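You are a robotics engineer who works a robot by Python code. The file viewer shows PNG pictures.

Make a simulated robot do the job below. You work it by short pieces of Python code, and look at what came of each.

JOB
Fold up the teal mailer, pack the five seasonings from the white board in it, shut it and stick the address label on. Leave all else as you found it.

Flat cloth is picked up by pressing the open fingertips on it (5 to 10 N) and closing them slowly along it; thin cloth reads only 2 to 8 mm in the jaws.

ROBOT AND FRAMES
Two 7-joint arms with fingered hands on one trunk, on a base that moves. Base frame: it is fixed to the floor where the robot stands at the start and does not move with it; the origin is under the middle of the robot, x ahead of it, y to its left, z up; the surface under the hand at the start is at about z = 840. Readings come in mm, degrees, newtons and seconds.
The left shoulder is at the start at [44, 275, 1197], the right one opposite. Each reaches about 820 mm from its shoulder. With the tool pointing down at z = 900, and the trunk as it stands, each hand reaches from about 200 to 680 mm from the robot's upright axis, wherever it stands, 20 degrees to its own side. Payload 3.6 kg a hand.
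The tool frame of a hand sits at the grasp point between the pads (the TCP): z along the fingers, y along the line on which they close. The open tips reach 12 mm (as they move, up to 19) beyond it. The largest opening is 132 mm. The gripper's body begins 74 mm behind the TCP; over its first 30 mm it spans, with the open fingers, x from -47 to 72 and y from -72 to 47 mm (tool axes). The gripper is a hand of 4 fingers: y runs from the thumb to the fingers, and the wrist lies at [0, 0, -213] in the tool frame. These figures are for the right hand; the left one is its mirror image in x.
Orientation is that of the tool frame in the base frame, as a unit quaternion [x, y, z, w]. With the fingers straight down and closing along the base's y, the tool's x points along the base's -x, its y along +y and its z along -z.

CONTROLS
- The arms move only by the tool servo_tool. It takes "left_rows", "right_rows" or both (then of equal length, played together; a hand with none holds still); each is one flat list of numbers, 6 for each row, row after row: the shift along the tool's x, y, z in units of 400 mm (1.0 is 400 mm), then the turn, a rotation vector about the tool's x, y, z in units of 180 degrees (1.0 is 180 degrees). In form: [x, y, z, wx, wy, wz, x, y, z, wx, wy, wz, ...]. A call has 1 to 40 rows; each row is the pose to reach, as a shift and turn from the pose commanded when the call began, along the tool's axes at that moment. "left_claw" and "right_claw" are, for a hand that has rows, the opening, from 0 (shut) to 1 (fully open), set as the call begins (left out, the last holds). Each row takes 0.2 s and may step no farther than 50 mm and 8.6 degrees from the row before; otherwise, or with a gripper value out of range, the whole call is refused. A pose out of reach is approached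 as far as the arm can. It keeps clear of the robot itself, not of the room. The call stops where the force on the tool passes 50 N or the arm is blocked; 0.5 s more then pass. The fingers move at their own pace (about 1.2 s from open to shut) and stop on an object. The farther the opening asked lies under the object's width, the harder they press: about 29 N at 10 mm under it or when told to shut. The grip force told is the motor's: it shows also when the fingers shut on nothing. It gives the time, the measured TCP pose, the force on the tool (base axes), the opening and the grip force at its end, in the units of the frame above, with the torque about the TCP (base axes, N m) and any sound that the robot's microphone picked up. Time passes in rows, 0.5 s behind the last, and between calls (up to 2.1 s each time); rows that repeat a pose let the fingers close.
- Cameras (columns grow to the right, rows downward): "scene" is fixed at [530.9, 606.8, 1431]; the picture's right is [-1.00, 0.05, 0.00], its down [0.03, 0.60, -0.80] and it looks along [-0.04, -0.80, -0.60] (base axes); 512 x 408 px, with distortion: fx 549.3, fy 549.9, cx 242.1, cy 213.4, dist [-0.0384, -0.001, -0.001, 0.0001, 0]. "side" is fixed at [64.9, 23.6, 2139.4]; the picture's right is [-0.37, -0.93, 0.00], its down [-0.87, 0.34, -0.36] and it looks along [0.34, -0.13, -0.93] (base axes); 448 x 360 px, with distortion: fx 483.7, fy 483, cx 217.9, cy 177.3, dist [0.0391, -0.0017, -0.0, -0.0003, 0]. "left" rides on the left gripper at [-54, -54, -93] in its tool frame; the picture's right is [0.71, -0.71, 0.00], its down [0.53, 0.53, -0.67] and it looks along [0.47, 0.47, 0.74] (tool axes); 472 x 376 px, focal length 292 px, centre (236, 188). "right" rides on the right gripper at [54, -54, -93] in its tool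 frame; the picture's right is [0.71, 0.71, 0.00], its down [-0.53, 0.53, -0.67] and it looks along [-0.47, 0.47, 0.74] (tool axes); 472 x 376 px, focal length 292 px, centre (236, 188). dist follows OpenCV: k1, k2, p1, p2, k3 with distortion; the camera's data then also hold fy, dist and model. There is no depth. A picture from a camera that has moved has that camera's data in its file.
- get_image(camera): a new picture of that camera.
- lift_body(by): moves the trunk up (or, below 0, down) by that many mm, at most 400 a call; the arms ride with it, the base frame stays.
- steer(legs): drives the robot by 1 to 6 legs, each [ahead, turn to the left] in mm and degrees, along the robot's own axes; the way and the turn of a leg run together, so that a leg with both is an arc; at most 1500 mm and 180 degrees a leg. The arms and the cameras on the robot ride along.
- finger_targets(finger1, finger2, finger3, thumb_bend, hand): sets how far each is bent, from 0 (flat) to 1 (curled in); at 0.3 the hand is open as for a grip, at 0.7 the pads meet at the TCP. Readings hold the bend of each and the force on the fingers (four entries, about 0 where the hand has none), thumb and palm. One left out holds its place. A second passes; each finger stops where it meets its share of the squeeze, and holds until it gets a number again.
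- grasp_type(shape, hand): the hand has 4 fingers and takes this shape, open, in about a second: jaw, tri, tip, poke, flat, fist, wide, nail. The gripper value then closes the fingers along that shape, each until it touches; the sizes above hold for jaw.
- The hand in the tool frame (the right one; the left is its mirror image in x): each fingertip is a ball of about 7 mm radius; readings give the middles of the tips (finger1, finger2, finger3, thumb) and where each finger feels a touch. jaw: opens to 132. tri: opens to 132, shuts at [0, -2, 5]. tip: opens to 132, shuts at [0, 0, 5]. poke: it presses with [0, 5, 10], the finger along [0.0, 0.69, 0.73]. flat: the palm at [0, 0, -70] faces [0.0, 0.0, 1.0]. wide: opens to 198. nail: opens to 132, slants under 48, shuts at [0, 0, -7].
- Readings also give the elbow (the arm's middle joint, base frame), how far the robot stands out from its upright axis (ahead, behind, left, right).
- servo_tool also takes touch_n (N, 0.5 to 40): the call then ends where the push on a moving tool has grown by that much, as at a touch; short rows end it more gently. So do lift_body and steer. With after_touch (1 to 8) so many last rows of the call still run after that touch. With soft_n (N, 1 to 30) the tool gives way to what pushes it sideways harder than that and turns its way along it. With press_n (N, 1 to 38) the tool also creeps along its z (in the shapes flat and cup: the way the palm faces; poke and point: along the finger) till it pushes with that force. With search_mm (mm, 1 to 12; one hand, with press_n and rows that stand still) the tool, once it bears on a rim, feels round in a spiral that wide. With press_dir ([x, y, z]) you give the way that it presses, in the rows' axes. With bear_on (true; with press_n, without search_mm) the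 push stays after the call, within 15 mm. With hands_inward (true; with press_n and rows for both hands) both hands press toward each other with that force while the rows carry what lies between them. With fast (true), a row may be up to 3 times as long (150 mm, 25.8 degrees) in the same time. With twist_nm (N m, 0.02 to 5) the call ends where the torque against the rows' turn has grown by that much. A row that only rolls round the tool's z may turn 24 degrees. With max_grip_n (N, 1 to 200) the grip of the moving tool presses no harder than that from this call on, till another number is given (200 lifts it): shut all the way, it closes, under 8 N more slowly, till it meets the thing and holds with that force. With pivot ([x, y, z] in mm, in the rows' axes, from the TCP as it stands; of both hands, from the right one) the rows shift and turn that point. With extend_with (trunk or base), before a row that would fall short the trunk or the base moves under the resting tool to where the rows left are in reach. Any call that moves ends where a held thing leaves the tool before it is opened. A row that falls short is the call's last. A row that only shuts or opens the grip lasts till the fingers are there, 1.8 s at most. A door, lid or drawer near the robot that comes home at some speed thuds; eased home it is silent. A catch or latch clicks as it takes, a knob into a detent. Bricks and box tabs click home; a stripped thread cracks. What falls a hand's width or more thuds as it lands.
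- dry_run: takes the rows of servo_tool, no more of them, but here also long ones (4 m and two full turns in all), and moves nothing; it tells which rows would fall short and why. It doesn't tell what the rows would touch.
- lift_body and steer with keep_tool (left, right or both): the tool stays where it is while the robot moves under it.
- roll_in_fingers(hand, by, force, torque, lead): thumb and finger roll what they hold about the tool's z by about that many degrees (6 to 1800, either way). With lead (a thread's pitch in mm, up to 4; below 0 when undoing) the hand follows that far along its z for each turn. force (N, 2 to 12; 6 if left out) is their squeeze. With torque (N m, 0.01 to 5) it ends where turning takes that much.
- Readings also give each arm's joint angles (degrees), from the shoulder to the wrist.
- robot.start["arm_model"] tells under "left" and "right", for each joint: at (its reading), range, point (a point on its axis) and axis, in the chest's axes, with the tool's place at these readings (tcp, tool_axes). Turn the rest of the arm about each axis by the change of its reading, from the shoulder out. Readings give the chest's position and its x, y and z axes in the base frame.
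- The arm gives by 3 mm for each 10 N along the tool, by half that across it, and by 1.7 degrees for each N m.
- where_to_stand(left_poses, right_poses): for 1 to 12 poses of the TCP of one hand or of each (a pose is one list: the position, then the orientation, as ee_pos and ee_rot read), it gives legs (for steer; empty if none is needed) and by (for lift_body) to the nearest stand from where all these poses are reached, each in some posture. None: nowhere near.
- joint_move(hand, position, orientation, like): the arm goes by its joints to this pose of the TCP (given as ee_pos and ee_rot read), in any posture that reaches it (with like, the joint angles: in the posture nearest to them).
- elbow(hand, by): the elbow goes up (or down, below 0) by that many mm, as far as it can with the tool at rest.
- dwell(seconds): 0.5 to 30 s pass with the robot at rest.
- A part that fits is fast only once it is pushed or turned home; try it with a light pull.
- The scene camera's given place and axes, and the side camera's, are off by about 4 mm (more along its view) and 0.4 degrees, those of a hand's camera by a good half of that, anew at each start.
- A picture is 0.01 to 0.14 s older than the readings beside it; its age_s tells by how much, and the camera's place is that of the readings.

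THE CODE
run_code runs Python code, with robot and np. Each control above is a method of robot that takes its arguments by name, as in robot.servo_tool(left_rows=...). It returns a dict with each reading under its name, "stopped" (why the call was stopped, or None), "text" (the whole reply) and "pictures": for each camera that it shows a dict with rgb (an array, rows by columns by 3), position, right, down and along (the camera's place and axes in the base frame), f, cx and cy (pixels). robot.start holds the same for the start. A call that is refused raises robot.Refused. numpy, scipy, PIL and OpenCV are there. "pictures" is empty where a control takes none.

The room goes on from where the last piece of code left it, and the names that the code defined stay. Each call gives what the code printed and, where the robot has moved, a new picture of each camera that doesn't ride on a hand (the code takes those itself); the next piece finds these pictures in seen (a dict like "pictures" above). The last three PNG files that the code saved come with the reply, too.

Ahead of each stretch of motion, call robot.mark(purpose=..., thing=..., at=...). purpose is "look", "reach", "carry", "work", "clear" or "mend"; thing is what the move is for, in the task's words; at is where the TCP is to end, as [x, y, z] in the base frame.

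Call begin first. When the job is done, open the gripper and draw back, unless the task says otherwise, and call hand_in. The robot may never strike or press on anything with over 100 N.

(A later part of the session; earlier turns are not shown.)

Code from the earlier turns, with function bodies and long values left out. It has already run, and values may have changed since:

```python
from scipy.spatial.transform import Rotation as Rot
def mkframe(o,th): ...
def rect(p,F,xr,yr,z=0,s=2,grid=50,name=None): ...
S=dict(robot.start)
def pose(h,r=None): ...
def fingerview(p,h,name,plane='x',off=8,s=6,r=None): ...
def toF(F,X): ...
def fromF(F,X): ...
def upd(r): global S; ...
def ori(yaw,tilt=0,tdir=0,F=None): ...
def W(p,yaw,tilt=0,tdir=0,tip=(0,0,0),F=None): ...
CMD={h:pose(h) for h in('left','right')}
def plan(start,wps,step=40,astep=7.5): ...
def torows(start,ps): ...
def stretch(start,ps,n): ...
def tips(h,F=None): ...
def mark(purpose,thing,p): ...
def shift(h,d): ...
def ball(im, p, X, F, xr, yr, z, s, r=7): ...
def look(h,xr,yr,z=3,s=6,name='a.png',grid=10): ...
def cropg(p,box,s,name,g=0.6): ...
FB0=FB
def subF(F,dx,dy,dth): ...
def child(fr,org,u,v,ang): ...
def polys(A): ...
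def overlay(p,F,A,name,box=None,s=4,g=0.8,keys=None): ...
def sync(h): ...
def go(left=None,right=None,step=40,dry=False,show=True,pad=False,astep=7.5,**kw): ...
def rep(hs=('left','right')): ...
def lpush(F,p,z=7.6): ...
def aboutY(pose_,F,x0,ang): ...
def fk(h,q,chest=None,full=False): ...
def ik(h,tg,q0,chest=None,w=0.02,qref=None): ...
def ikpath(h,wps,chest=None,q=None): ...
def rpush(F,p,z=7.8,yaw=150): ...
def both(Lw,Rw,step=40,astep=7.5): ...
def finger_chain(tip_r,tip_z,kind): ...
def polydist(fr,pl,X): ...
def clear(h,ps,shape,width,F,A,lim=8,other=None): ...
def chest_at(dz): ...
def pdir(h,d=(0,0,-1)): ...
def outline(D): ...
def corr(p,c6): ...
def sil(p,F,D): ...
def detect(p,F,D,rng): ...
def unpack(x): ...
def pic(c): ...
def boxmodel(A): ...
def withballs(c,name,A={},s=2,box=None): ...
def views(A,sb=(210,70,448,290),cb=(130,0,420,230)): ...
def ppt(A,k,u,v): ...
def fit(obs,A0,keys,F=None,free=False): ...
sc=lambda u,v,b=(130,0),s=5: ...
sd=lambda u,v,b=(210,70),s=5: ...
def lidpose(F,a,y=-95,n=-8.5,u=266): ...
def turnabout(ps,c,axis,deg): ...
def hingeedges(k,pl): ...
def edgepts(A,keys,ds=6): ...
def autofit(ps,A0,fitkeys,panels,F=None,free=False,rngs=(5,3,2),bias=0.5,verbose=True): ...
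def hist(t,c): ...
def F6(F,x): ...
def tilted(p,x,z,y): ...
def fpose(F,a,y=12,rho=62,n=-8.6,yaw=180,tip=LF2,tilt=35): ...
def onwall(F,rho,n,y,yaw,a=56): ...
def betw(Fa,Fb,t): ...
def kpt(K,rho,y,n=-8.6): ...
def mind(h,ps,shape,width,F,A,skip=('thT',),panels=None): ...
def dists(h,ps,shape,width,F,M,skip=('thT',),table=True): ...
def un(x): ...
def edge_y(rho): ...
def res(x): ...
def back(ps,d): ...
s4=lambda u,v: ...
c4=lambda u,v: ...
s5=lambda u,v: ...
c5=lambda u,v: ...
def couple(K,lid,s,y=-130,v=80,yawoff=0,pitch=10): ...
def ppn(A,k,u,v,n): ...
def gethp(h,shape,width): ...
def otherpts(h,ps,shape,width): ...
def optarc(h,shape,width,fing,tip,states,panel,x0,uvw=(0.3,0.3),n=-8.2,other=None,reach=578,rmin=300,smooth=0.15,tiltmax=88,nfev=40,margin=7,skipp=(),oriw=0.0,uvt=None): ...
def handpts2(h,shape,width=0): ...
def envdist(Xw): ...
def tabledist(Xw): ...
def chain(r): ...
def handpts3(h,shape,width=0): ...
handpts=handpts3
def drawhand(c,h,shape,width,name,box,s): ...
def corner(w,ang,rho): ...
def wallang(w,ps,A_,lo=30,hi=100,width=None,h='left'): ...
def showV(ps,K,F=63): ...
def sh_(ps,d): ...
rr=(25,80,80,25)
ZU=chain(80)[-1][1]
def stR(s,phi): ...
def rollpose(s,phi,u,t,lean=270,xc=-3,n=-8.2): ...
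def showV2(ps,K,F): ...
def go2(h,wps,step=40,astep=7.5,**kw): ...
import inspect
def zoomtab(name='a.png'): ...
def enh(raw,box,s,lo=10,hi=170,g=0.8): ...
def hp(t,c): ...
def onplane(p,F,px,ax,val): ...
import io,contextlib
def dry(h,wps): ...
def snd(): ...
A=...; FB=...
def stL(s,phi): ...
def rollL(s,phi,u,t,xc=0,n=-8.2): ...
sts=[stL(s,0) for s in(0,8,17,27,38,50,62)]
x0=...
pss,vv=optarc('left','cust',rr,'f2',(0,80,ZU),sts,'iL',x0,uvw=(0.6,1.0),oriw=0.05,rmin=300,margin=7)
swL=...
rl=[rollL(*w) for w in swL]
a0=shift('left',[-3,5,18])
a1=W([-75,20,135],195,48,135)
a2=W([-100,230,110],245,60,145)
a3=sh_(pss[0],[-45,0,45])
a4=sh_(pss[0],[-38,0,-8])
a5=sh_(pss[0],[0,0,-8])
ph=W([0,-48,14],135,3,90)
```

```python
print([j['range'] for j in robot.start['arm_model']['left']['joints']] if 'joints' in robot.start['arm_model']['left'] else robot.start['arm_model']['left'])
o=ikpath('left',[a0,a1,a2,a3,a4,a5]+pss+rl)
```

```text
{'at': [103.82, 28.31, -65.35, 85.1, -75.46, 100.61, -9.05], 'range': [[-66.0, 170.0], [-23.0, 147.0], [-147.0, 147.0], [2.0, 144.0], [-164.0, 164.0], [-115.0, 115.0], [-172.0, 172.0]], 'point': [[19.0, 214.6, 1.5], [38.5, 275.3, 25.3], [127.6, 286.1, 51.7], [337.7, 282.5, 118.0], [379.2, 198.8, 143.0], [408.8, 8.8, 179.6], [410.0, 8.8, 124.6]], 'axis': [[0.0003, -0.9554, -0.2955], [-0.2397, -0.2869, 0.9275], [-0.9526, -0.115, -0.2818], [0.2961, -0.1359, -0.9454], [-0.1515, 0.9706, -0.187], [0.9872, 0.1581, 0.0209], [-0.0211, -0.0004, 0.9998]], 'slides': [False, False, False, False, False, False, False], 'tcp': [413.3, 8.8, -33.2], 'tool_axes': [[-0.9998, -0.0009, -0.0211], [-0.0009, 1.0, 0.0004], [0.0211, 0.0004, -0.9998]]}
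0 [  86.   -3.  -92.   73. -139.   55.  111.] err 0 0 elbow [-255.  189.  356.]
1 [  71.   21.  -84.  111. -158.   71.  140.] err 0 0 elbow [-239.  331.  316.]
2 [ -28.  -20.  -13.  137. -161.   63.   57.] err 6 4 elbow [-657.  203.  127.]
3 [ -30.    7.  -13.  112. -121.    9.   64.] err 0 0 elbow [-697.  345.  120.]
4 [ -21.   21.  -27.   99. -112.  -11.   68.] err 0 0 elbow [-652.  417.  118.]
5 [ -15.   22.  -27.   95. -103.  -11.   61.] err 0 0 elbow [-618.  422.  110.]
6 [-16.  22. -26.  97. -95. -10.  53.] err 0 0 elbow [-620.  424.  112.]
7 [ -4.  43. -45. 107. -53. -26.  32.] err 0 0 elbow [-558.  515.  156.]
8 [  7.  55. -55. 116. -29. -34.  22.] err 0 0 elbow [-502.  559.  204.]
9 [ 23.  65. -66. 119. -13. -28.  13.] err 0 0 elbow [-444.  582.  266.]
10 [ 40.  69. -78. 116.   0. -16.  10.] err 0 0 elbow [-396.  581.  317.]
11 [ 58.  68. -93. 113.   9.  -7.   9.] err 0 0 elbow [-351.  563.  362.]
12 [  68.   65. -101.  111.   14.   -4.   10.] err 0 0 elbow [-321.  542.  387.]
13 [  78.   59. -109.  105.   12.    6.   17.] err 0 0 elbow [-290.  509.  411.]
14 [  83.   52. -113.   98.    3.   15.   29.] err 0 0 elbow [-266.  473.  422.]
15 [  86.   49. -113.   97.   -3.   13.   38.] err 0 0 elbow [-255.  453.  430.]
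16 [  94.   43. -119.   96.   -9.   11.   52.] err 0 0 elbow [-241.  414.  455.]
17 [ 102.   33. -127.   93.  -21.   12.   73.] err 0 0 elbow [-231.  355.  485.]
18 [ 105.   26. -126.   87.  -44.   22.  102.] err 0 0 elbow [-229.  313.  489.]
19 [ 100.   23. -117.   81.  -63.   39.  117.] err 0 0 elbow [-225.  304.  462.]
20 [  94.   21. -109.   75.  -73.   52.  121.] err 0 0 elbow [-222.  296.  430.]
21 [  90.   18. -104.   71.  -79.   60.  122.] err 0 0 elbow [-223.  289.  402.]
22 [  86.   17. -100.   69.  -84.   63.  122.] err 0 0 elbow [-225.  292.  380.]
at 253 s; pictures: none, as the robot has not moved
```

```python
def dryf(h,wps):
    with contextlib.redirect_stdout(io.StringIO()): r=go(**{h:wps},dry=True)
    return r['text'].split('\n')[0][:420]
a1=W([-50,60,135],185,48,108); a2=W([-40,265,105],225,56,106); a25=W([-62,325,50],258,62,135)
print(dryf('left',[a0,a1,a2,a25,a3,a4,a5]))
print(dryf('left',[a0,a1,a2,a25,a3,a4,a5]+pss+rl))
o=ikpath('left',[a0,a1,a2,a25,a3,a4,a5])
for q in plan(a2,[a25,a3,a4,a5],25): print(toF(FB,q[0]).round(),clear('left',q,'cust',rr,FB,A,lim=20))
```

```text
every row is in reach
every row is in reach
0 [  86.   -3.  -92.   73. -139.   55.  111.] err 0 0 elbow [-255.  189.  356.]
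1 [  60.   35.  -71.  110. -135.   46.  108.] err 0 0 elbow [-268.  423.  292.]
2 [  25.   63.  -47.  118. -101.   29.   96.] err 0 0 elbow [-427.  577.  272.]
3 [ -16.   29.  -12.  124. -136.   40.  101.] err 0 0 elbow [-619.  465.  130.]
4 [ -30.    8.  -14.  112. -122.    8.   66.] err 0 0 elbow [-696.  348.  120.]
5 [ -21.   21.  -27.   99. -113.  -11.   68.] err 0 0 elbow [-652.  416.  117.]
6 [ -15.   21.  -26.   95. -103.  -10.   62.] err 0 0 elbow [-619.  421.  110.]
[-44. 277.  94.] 
[-49. 289.  83.] 
[-53. 301.  72.] 
[-58. 313.  61.] 
[-62. 325.  50.] 
[-68. 326.  36.] 
[-74. 328.  23.] 
[-79. 329.   9.] 
[-85. 331.  -4.] 
[-83. 331. -22.] 
[-81. 331. -39.] iL/f2T:18
[-78. 331. -57.] 
[-59. 331. -57.] iL/f2T:9 table/f3T:10 iL/f2c:12 iL/f2b:16 table/f3c:18
[-40. 331. -57.] table/f3T:0 table/f3c:1 iL/f2T:8 iL/f2c:8 table/f3b:8 table/thT:8 iL/f2b:9
at 253 s; pictures: scene, side
```

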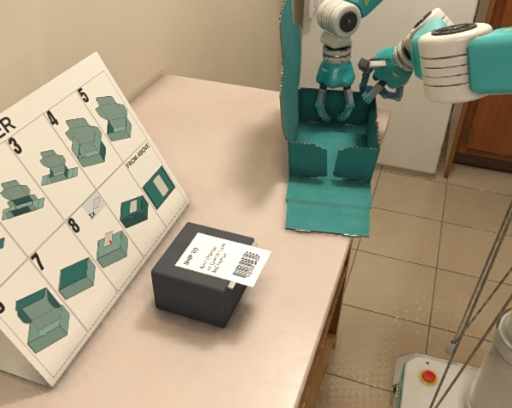

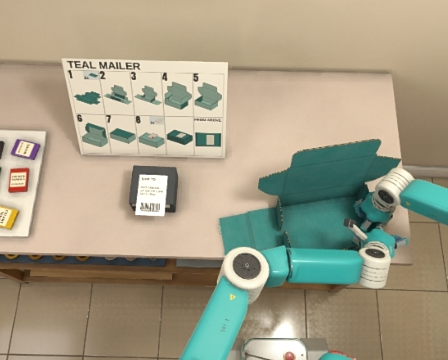

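```python
sync('left'); a0=shift('left',[-3,5,22])
c=toF(FB,pose('right')[0]); print(c)
Rw=[CMD['right'],CMD['right'],W([c[0],c[1],62],135,2,0),W([c[0],c[1]+3,100],135,1,0),W([0,-80,102],135,2,90),W([0,-52,70],135,3,90),W([0,-48,22],135,3,90)]
for q in plan(CMD['right'],Rw,20): print(toF(FB,q[0]).round(),clear('right',q,'jaw',50,FB,A,lim=8))
mark('reach','mailer floor (hold) and left flap',Rw[-1][0])
go(left=[sh_(a0,[2,-3,-10]),a0,a1,a2],right=Rw,step=40,right_claw=0.38,max_grip_n=200)
mark('work','mailer floor (hold)',W([0,-48,15],135,3,90)[0])
go(right=[W([0,-48,12],135,3,90)],step=5,touch_n=5)
go(right=[CMD['right']]*3,press_n=16,press_dir=pdir('right'),bear_on=True)
r=upd(robot.finger_targets(hand='left',finger1=0.59,thumb_bend=0.59,finger2=0.235,finger3=0.235)); print(S['left_bend'],S['left_fingertips']); snd()
A,FB=autofit([pic('side'),pic('scene')],dict(A),['K','lid','F'],['lid','tuck','dL','dR','sL','iL','F'],free=True)
views(A,(210,120,448,290),(230,0,420,250))
```

```text
[  -2.8 -120.9   23.2]
[  -3. -121.   22.] iR/f3T:5 base/f3T:6 iR/f2T:6 iR/f3c:7
[  -3. -121.   22.] iR/f3T:5 base/f3T:6 iR/f2T:6 iR/f3c:7
[  -3. -121.   35.] iR/f3T:5 iR/f2T:6 iR/f3c:7 iR/f2c:8
[  -3. -121.   49.] iR/f2T:5 iR/f3T:5 iR/f3c:7 iR/f2c:8
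[  -3. -121.   62.] iR/f2T:5 iR/f3T:5 iR/f2c:7 iR/f3c:7
[  -3. -119.   81.] iR/f2T:6 iR/f3T:6 rR/f2T:7 rR/f3T:7
[  -3. -118.  100.] 
[ -1. -99. 101.] rR/thT:8 sR/thT:8
[ -0. -80. 102.] 
[  0. -71.  91.] 
[ -0. -61.  81.] 
[ -0. -52.  70.] 
[ -0. -51.  54.] 
[  0. -49.  38.] 
[  0. -48.  22.] base/f2T:6 base/f3T:6
t 256.3 stopped None
left tcpB [-38.2 266.5 105.8] F_B [0.2 0.  0.3] w 0.0 ff [0.0, 0.0, 0.0, 0.0, 0.0, 0.0] err [1.8 1.5 0.8] roterr [0.5 0.6 0.2]
   tips [[-56.7, 294.5, 106.4], [-59.4, 278.7, 130.0], [-32.1, 281.6, 134.9], [-37.3, 263.6, 103.7]] q [38.6, 70.0, -64.6, 119.3, -101.3, 18.8, 103.2]
right tcpB [  0.5 -47.3  24. ] F_B [ 0.4 -0.2 -0.1] w 50.4 ff [0.1, 0.0, 0.0, 0.1, 0.1, 0.0] err [0.5 0.7 2. ] roterr [1.1 0.7 0.8]
   tips [[-21.2, -70.0, 19.4], [-22.7, -25.0, 18.7], [22.9, -24.4, 18.0], [23.0, -69.5, 18.9]] q [87.8, 26.4, -110.7, 71.0, -76.7, 56.1, 91.7]
t 257.5 stopped stopped in row 2 (right hand): the force on the tool changed by as much as was asked; the commanded pose now lies on the row's line, as far along as the tool got
right tcpB [  0.  -45.5  16.8] F_B [-0.9  0.   2.2] w 49.8 ff [0.0, 0.1, 2.5, 0.0, 0.1, 0.0] err [-0.1  0.   0.7] roterr [0. 0. 0.]
   tips [[-21.6, -68.2, 12.0], [-23.2, -23.2, 11.5], [22.4, -22.5, 11.0], [22.6, -67.6, 11.7]] q [87.0, 25.8, -110.9, 70.1, -77.0, 55.5, 91.6]
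  >> right_touch: [-, -, [-31.0, 3.3, 13.1], -]
t 258.5 stopped None
right tcpB [  1.5 -45.9  16. ] F_B [-1.   0.2 15.5] w 50.3 ff [0.0, 7.2, 8.6, 0.0, 0.0, 0.0] err [-0.2  0.1  4.6] roterr [0. 0. 0.]
   tips [[-20.0, -68.6, 10.9], [-21.7, -23.6, 10.5], [22.9, -23.1, 10.6], [24.1, -68.0, 11.1]] q [86.7, 25.7, -110.8, 69.9, -77.3, 55.1, 91.5]
  >> right_touch: [-, [-2.8, 30.7, 12.5], [-29.7, 2.7, 12.3], -]
[0.69, 0.5, 0.5, 0.59] [[-15.8, -0.6, -2.9], [-0.3, 41.5, -1.8], [41.7, 0.6, -1.0], [-0.5, -24.8, 4.6]]
['time: 260.5']
{'K': 83.4, 'lid': 0.9, 'F': 84.5} [0.3 0.4 0.2] [120, 147] rms 0.44
at 261 s; pictures: scene, side, a.png, b.png
```

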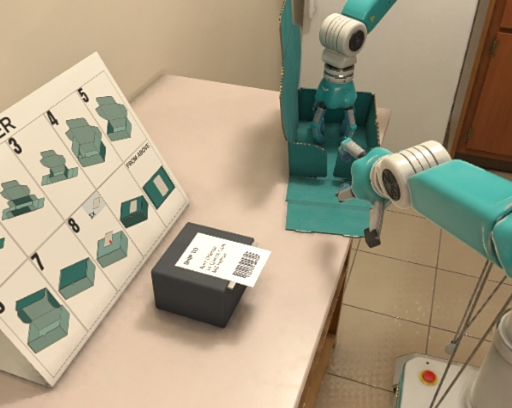

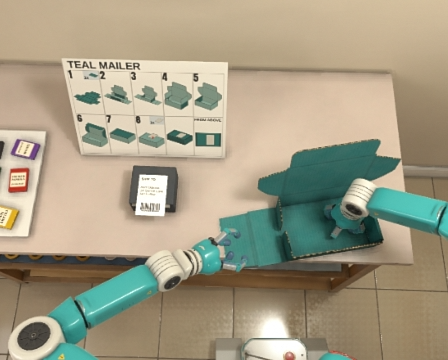

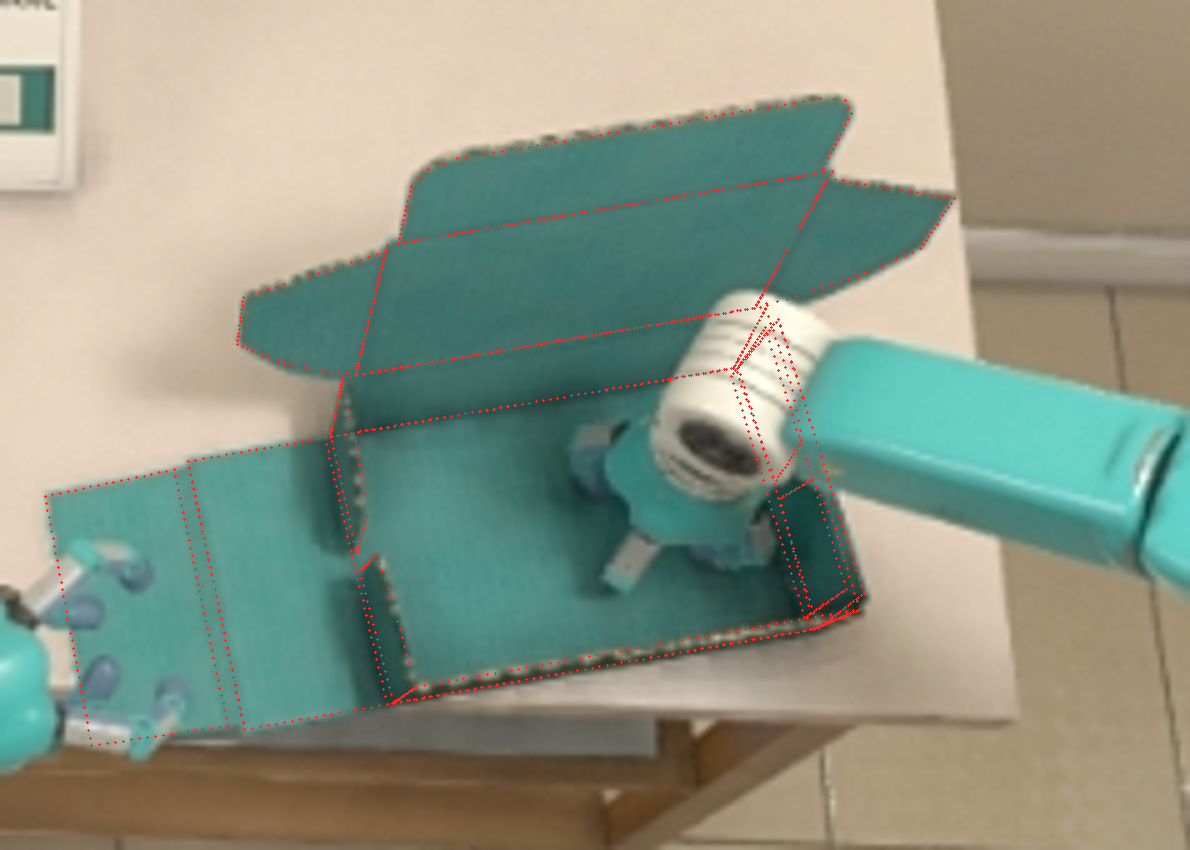

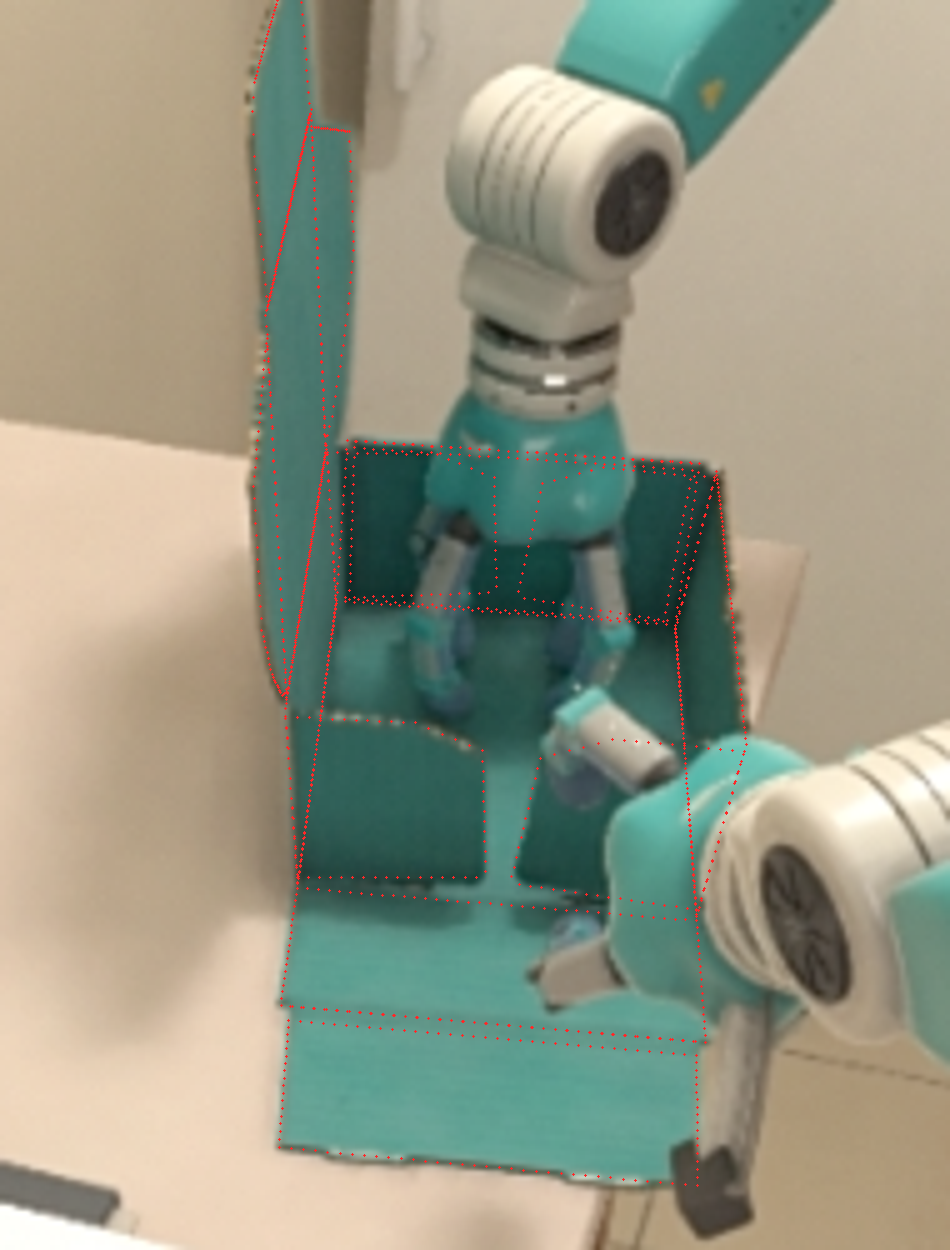

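```python
sts=[stL(s,0) for s in(-3,0,8,17,27,38,50,62,72)]
x0=[[272,77,157,58,-57]]+vv.tolist()+[[229,53,96,61,-57]]
pss,vv=optarc('left','cust',rr,'f2',(0,80,ZU),sts,'iL',x0,uvw=(0.6,1.0),oriw=0.08,rmin=300,margin=7)
a5=pss[0]; a4=sh_(a5,[-36,0,-1]); a3=sh_(a5,[-45,0,50])
print(clear('left',a5,'cust',rr,FB,A,lim=12))
mark('reach','mailer left flap',a5[0])
go2('left',[a25,a3,a4],step=35)
print(S['left_bend'],S['left_fingertips'])
pic('left'); withballs('left','c.png',A,2); withballs('side' if pic('side') else 0,'a.png',A,6,(170,170,330,310))
```

```text
cost 7
{'K': 83, 'lid': 1, 'F': 85, 'tuck': -2, 'dR': 9, 'eFR': 90, 'eKR': 90, 'eKL': 86, 'eFL': 86, 'sR': 90, 'rR': 86, 'iR': 95, 'sL': -3} [279.  81. 159.  58. -57.] 453 iL/f2T:0 iL/f2b:1 iL/f2c:1
{'K': 83, 'lid': 1, 'F': 85, 'tuck': -2, 'dR': 9, 'eFR': 90, 'eKR': 90, 'eKL': 86, 'eFL': 86, 'sR': 90, 'rR': 86, 'iR': 95} [279.  77. 157.  58. -57.] 439 iL/f2T:0 iL/f2b:1 iL/f2c:1
{'K': 83, 'lid': 1, 'F': 85, 'tuck': -2, 'dR': 9, 'eFR': 90, 'eKR': 90, 'eKL': 86, 'eFL': 86, 'sR': 90, 'rR': 86, 'iR': 95, 'sL': 8} [275.  71. 153.  58. -57.] 403 iL/f2T:0 iL/f2b:1 iL/f2c:1
{'K': 83, 'lid': 1, 'F': 85, 'tuck': -2, 'dR': 9, 'eFR': 90, 'eKR': 90, 'eKL': 86, 'eFL': 86, 'sR': 90, 'rR': 86, 'iR': 95, 'sL': 17} [271.  64. 149.  58. -57.] 365 iL/f2T:0 iL/f2b:1 iL/f2c:1
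{'K': 83, 'lid': 1, 'F': 85, 'tuck': -2, 'dR': 9, 'eFR': 90, 'eKR': 90, 'eKL': 86, 'eFL': 86, 'sR': 90, 'rR': 86, 'iR': 95, 'sL': 27} [258.  59. 140.  59. -57.] 353 iL/f2T:0 iL/f2c:2 iL/f2b:4
{'K': 83, 'lid': 1, 'F': 85, 'tuck': -2, 'dR': 9, 'eFR': 90, 'eKR': 90, 'eKL': 86, 'eFL': 86, 'sR': 90, 'rR': 86, 'iR': 95, 'sL': 38} [250.  57. 128.  60. -57.] 358 iL/f2T:0 iL/f2c:4
{'K': 83, 'lid': 1, 'F': 85, 'tuck': -2, 'dR': 9, 'eFR': 90, 'eKR': 90, 'eKL': 86, 'eFL': 86, 'sR': 90, 'rR': 86, 'iR': 95, 'sL': 50} [243.  55. 118.  61. -57.] 367 iL/f2T:0 iL/f2c:5
{'K': 83, 'lid': 1, 'F': 85, 'tuck': -2, 'dR': 9, 'eFR': 90, 'eKR': 90, 'eKL': 86, 'eFL': 86, 'sR': 90, 'rR': 86, 'iR': 95, 'sL': 62} [238.  54. 111.  61. -57.] 378 iL/f2T:0
{'K': 83, 'lid': 1, 'F': 85, 'tuck': -2, 'dR': 9, 'eFR': 90, 'eKR': 90, 'eKL': 86, 'eFL': 86, 'sR': 90, 'rR': 86, 'iR': 95, 'sL': 72} [234.  54. 106.  61. -57.] 391 iL/f2T:0
iL/f2T:7 iL/f2c:8 table/f3T:8 table/thT:8 iL/f2b:9 table/f3c:10
t 263.4 stopped None
left tcpB [-77.4 333.4 -54.4] F_B [-0.  -0.9 -0.1] w 20.2 ff [0.1, 0.0, 0.0, 0.0, 0.1, 0.1] err [-2.1  1.6  0.3] roterr [0.7 0.4 0.2]
   tips [[-80.5, 320.8, -76.2], [-93.5, 265.5, -16.7], [-50.7, 364.8, 13.5], [-67.8, 352.6, -67.6]] q [-24.4, 12.9, -20.3, 97.0, -150.0, -11.1, 95.4]
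[0.59, 0.24, 0.23, 0.59] [[-24.8, 0.8, 5.3], [-0.5, 79.3, 1.9], [79.4, 0.4, 2.0], [-0.5, -24.8, 4.6]]
at 263 s; pictures: scene, side, c.png, a.png
```

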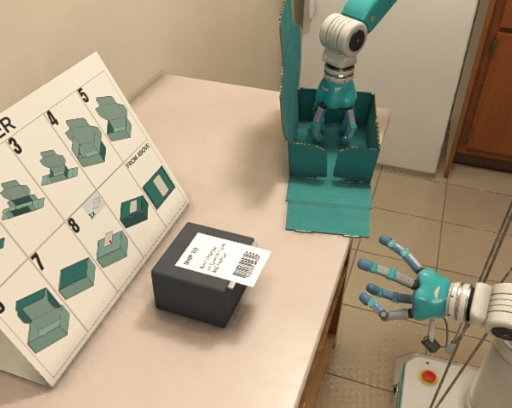

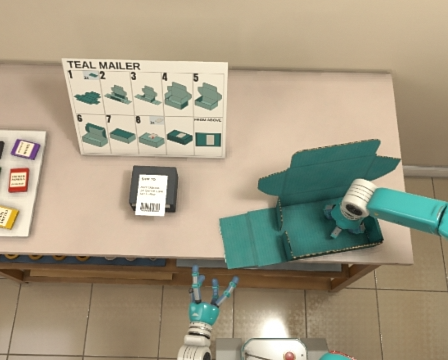

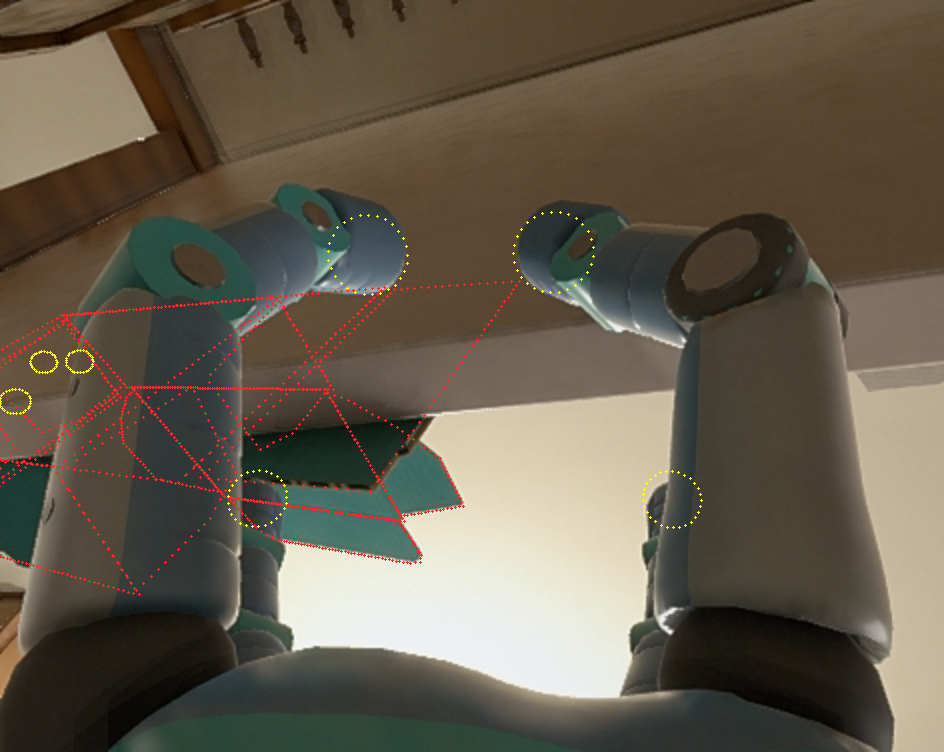

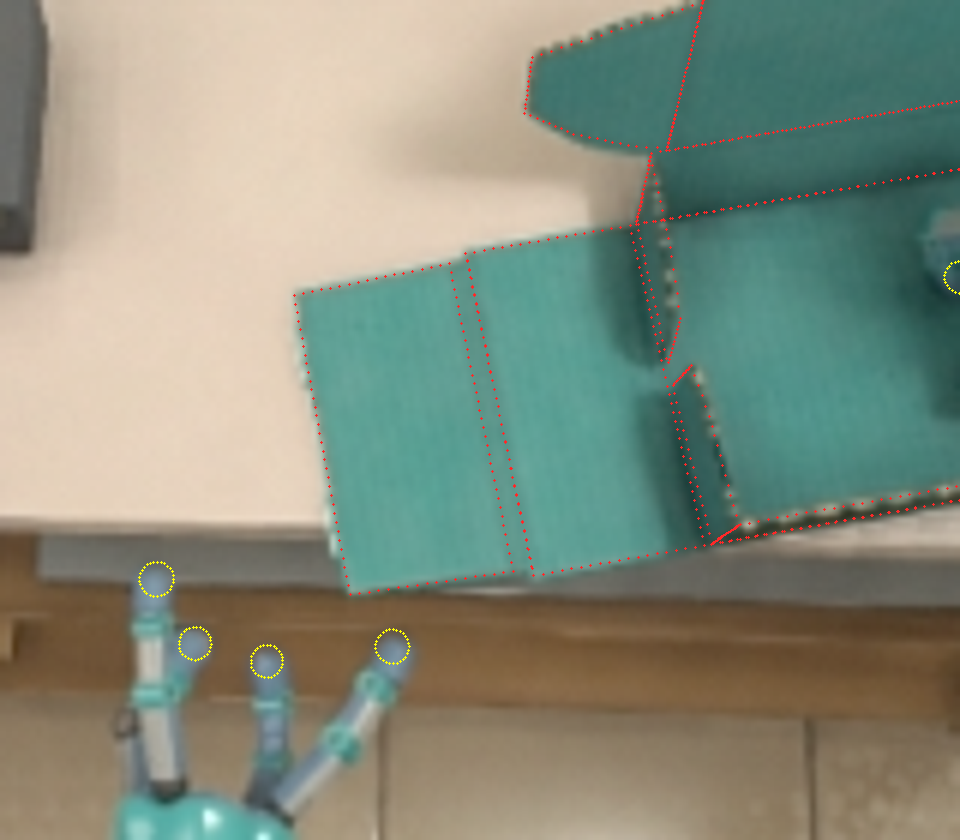

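```python
rl=[rollL(*w) for w in swL]
d=dryf('left',[a5]+pss[1:]+rl[1:]); print(d)
if 'every' in d:
    mark('work','mailer left side wall',pss[6][0])
    go2('left',[sh_(a5,[1.5,0,0])]+[sh_(q,[1.5,0,0]) for q in pss[1:7]],step=18,astep=6)
    print(S['left_bend']); rep(['right'])
    A=stL(50,0); views(A,(170,120,448,300),(230,0,460,270))
```

```text
every row is in reach
t 266.2 stopped stopped in row 12 (left hand): the force on the tool passed its limit at 54 N (the readings are from after the stop); the commanded pose is now the measured one
left tcpB [-43.5 325.9  -7.4] F_B [ 0.2 -0.6  0. ] w 11.9 ff [0.1, 0.8, 0.0, 0.0, 0.0, 0.0] err [0. 0. 0.] roterr [0. 0. 0.]
   tips [[-58.5, 319.2, -26.7], [-66.2, 259.0, 29.9], [15.6, 334.9, 45.0], [-44.8, 332.3, -7.2]] q [-15.0, 12.9, -6.0, 115.7, -143.0, 49.4, 93.7]
  >> left_touch: [-, [3.3, 85.8, -2.1], -, -]
[0.59, 0.23, 0.23, 0.65]
t 266.2 stopped stopped in row 12 (left hand): the force on the tool passed its limit at 54 N (the readings are from after the stop); the commanded pose is now the measured one
right tcpB [  0.9 -47.8  18.3] F_B [-1.2 -1.9  5.5] w 51.5 ff [0.0, 1.8, 3.1, 0.1, 0.1, 0.1] err [-0.3 -1.5  6.9] roterr [ 0.2 -0.   0. ]
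   tips [[-20.7, -70.4, 13.2], [-24.1, -23.6, 12.1], [27.6, -20.6, 11.5], [23.4, -70.0, 13.4]] q [86.8, 26.1, -110.7, 70.2, -77.3, 55.0, 91.4]
  >> right_touch: [-, [-4.0, 36.0, 13.9], [-39.6, 4.1, 14.0], -]
at 266 s; hardest force stop 54 N; pictures: scene, side, a.png, b.png
```

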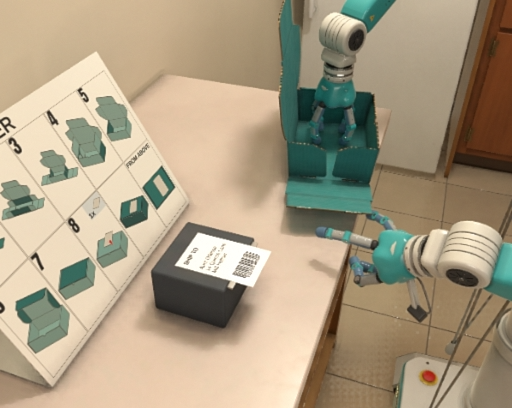

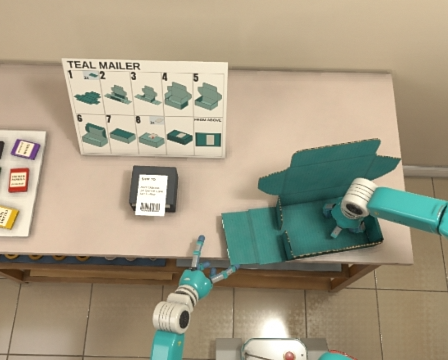

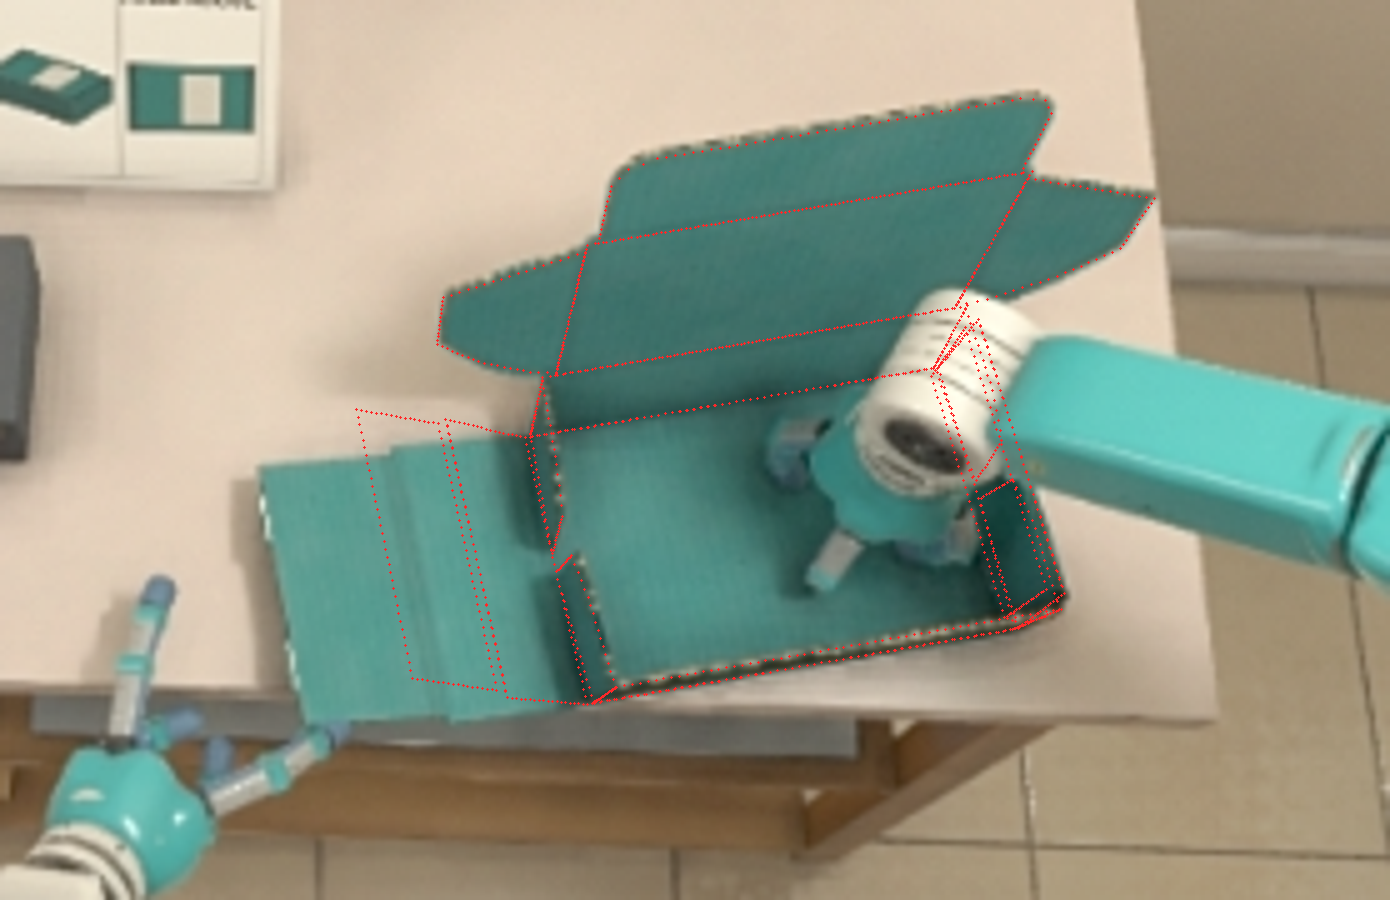

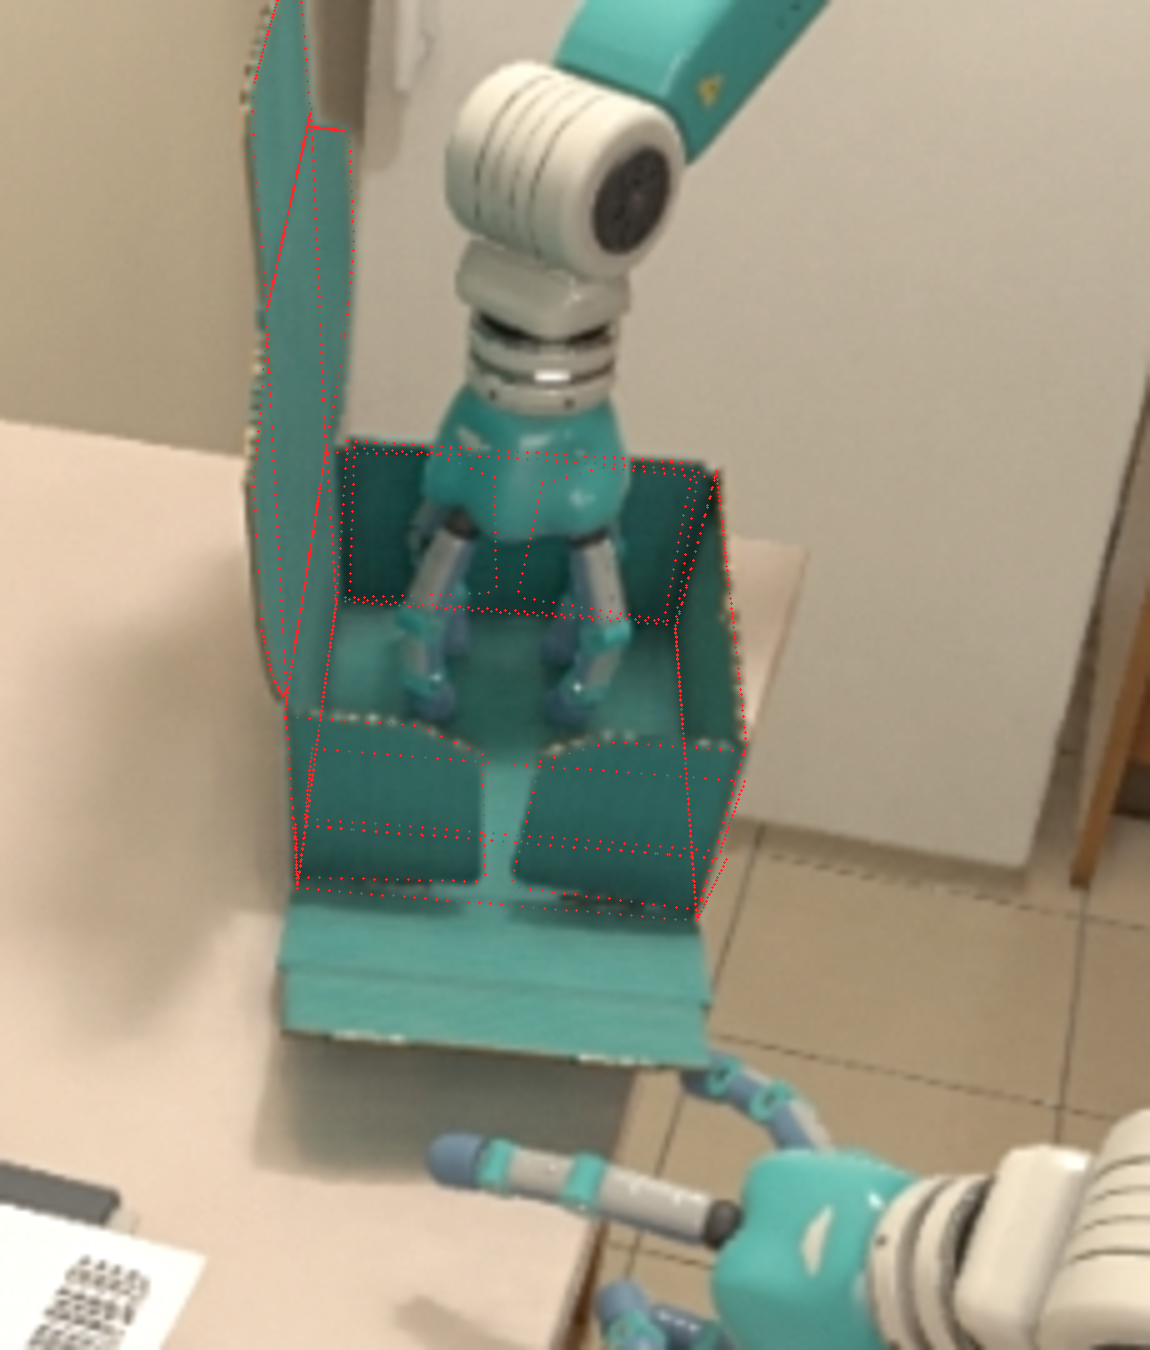

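```python
A=stL(15,0)
for q in plan(pss[2],pss[3:6],8): print(toF(FB,q[0]).round(),clear('left',q,'cust',rr,FB,stL(80,0),lim=25))
print('now',clear('left',pose('left'),'cust',(25,80,80,17),FB,A,lim=25))
def orip(R):
    Rb=FB[1].T@R; z=Rb[:,2]; t=np.degrees(np.arccos(-z[2])); d=np.degrees(np.arctan2(-z[1],-z[0]))%360
    R0=Rot.from_rotvec(np.array([-np.sin(np.radians(d)),np.cos(np.radians(d)),0])*np.radians(-t)).as_matrix()@Rb
    return np.round([np.degrees(np.arctan2(R0[1,1],R0[0,1]))%360,t,d],1)
print(orip(pose('left')[1]))
```

```text
[-39. 331. -20.] table/thT:8 table/thc:15 table/f1T:20 table/thb:22 table/f2T:24
[-39. 331. -14.] table/thT:8 table/thc:15 table/f1T:21 table/thb:22
[-39. 330.  -7.] table/thT:8 table/thc:15 table/f1T:21 table/thb:22
[-39. 330.  -1.] table/thT:8 table/thc:15 table/thb:21 table/f1T:22
[-37. 328.   5.] table/thT:4 table/thc:11 table/thb:17 table/f1T:20
[-34. 326.  10.] table/thT:1 table/thc:7 table/thb:14 table/f1T:18
[-32. 324.  16.] table/thT:-2 table/thc:5 table/thb:11 table/f1T:16 table/f1c:25
[-29. 322.  22.] table/thT:2 table/thc:6 table/thb:12 table/f1T:13 table/f1c:22
[-27. 320.  28.] table/thT:8 table/thc:11 table/f1T:12 table/thb:15 table/f1c:21
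[-24. 316.  34.] table/f1T:13 table/thT:13 table/thc:16 table/thb:19 table/f1c:21
[-22. 311.  39.] table/f1T:15 table/thT:19 table/f1c:22 table/thc:22 table/thb:24
[-20. 306.  45.] table/f1T:19 table/f1c:25 table/thT:25
[-18. 301.  51.] table/f1T:24
now iL/f2T:0 iL/f2b:0 iL/f2c:0 table/thT:12 table/thc:17 iL/f2a:19 table/thb:22
[264.6  54.9 139.8]
at 266 s; pictures: none, as the robot has not moved
```

```python
def chk(h,wps,shape,width,sts,start=None,lim=12,step=8,other=None,skip=()):
    st=start or CMD[h]; names,X,rad=handpts(h,shape,width); names=np.array(names); sts=sts if isinstance(sts,list) else [sts]*(len(wps)+1)
    for i,w in enumerate(wps):
        qs=plan(st,[w[:2]],step,4); best={}
        for j,q in enumerate(qs):
            t=(j+1)/len(qs); a={k:sts[i].get(k,0)*(1-t)+sts[i+1].get(k,0)*t for k in set(sts[i])|set(sts[i+1])}
            for it in clear(h,q,shape,width,FB,a,lim,other).split():
                k,v=it.split(':'); best[k]=min(best.get(k,99),int(v))
        print(i,toF(FB,w[0]).round(),' '.join('%s:%d'%(k,v) for k,v in sorted(best.items(),key=lambda z:z[1]) if not k.startswith(tuple(skip) or ('?',))))
        st=w[:2]
f2=lambda s,v,yaw,t,d,u=59: W(ppn(stL(s,0),'iL',u,v,-8.2),yaw,t,d,tip=(0,80,ZU))
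wp=[f2(27,-65,264,54,140,57),f2(39,-60,258,54,134),f2(50,-57,246,54,121,60),f2(62,-57,237,54,108,61),f2(72,-57,230,53,97,61),rl[1],rl[2]]
ss=[stL(s,0) for s in(15,27,39,50,62,72,82,90)]
chk('left',wp,'cust',rr,ss,lim=18)
print(dryf('left',wp+rl[3:]))
```

```text
0 [-43. 320.  24.] iL/f2T:0 iL/f2b:0 iL/f2c:0 table/thT:10 table/thc:16
1 [-31. 304.  51.] iL/f2T:0 iL/f2c:2 iL/f2b:3 table/thT:13
2 [-15. 278.  72.] iL/f2T:-1 iL/f2c:4 iL/f2b:7
3 [ -7. 245.  88.] iL/f2T:0 iL/f2c:6 iL/f2b:11
4 [ -3. 214.  96.] iL/f2T:0 iL/f2c:7 iL/f3T:10 iL/f2b:14 iL/f3c:17
5 [  0. 184. 103.] iL/f2T:0 iL/f3T:0 iL/f2c:8 iL/f3c:8 iL/f2b:15 iL/f3b:16
6 [ -0. 161. 107.] iL/f2T:-5 iL/f3T:-5 iL/f2c:4 iL/f3c:4 iL/f2b:12 iL/f3b:12
every row is in reach
at 266 s; pictures: scene, side
```

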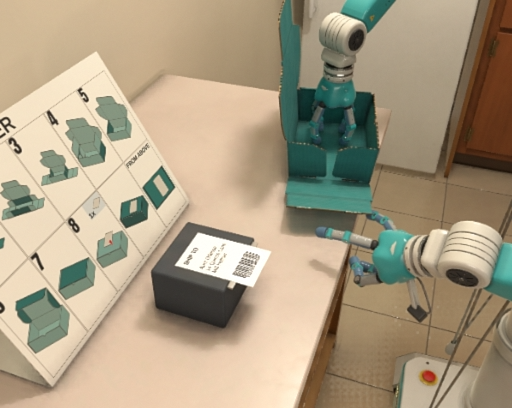

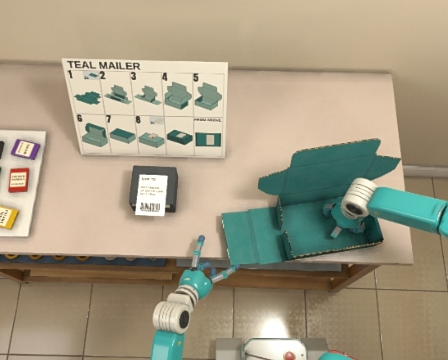

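```python
mark('mend','mailer floor (hold)',pose('right')[0])
sync('right'); go(right=[CMD['right']]*3,press_n=16,press_dir=pdir('right'),bear_on=True,show=False)
wp[0]=f2(27,-63.5,264,54,140,57)
mark('work','mailer left side wall',wp[2][0])
go2('left',wp[:3],step=15,astep=5)
print(S['left_bend']); rep(['right'])
A=stL(50,0); views(A,(170,120,448,300),(230,0,460,270))
```

```text
t 269.7 stopped None
left tcpB [-18.6 278.4  70.8] F_B [ 0.4 -0.  -0.1] w 11.9 ff [0.0, 0.8, 0.1, 0.0, 0.0, 0.0] err [-3.6  0.3 -1.2] roterr [ 0.3 -0.5 -0.2]
   tips [[-35.0, 277.2, 51.5], [-61.7, 221.8, 107.2], [40.3, 266.9, 122.8], [-17.7, 284.4, 71.5]] q [1.1, 19.6, -6.4, 117.3, -130.2, 67.7, 92.0]
  >> left_touch: [-, [4.0, 85.6, 5.9], -, -]
[0.59, 0.23, 0.23, 0.65]
t 269.7 stopped None
right tcpB [  3.  -43.7  14.4] F_B [ 1.3  1.7 16.2] w 50.1 ff [0.4, 13.3, 2.5, 0.1, 0.0, 0.0] err [-1.2  2.2  1.7] roterr [-0.   0.5 -0.4]
   tips [[-19.9, -66.7, 9.4], [-18.6, -21.6, 8.6], [25.0, -22.1, 8.7], [25.4, -66.0, 9.2]] q [86.4, 25.7, -110.3, 69.2, -77.0, 54.8, 90.9]
  >> right_touch: [-, [-2.3, 29.4, 11.4], [-31.4, 3.3, 12.3], -]
at 270 s; pictures: scene, side, a.png, b.png
```

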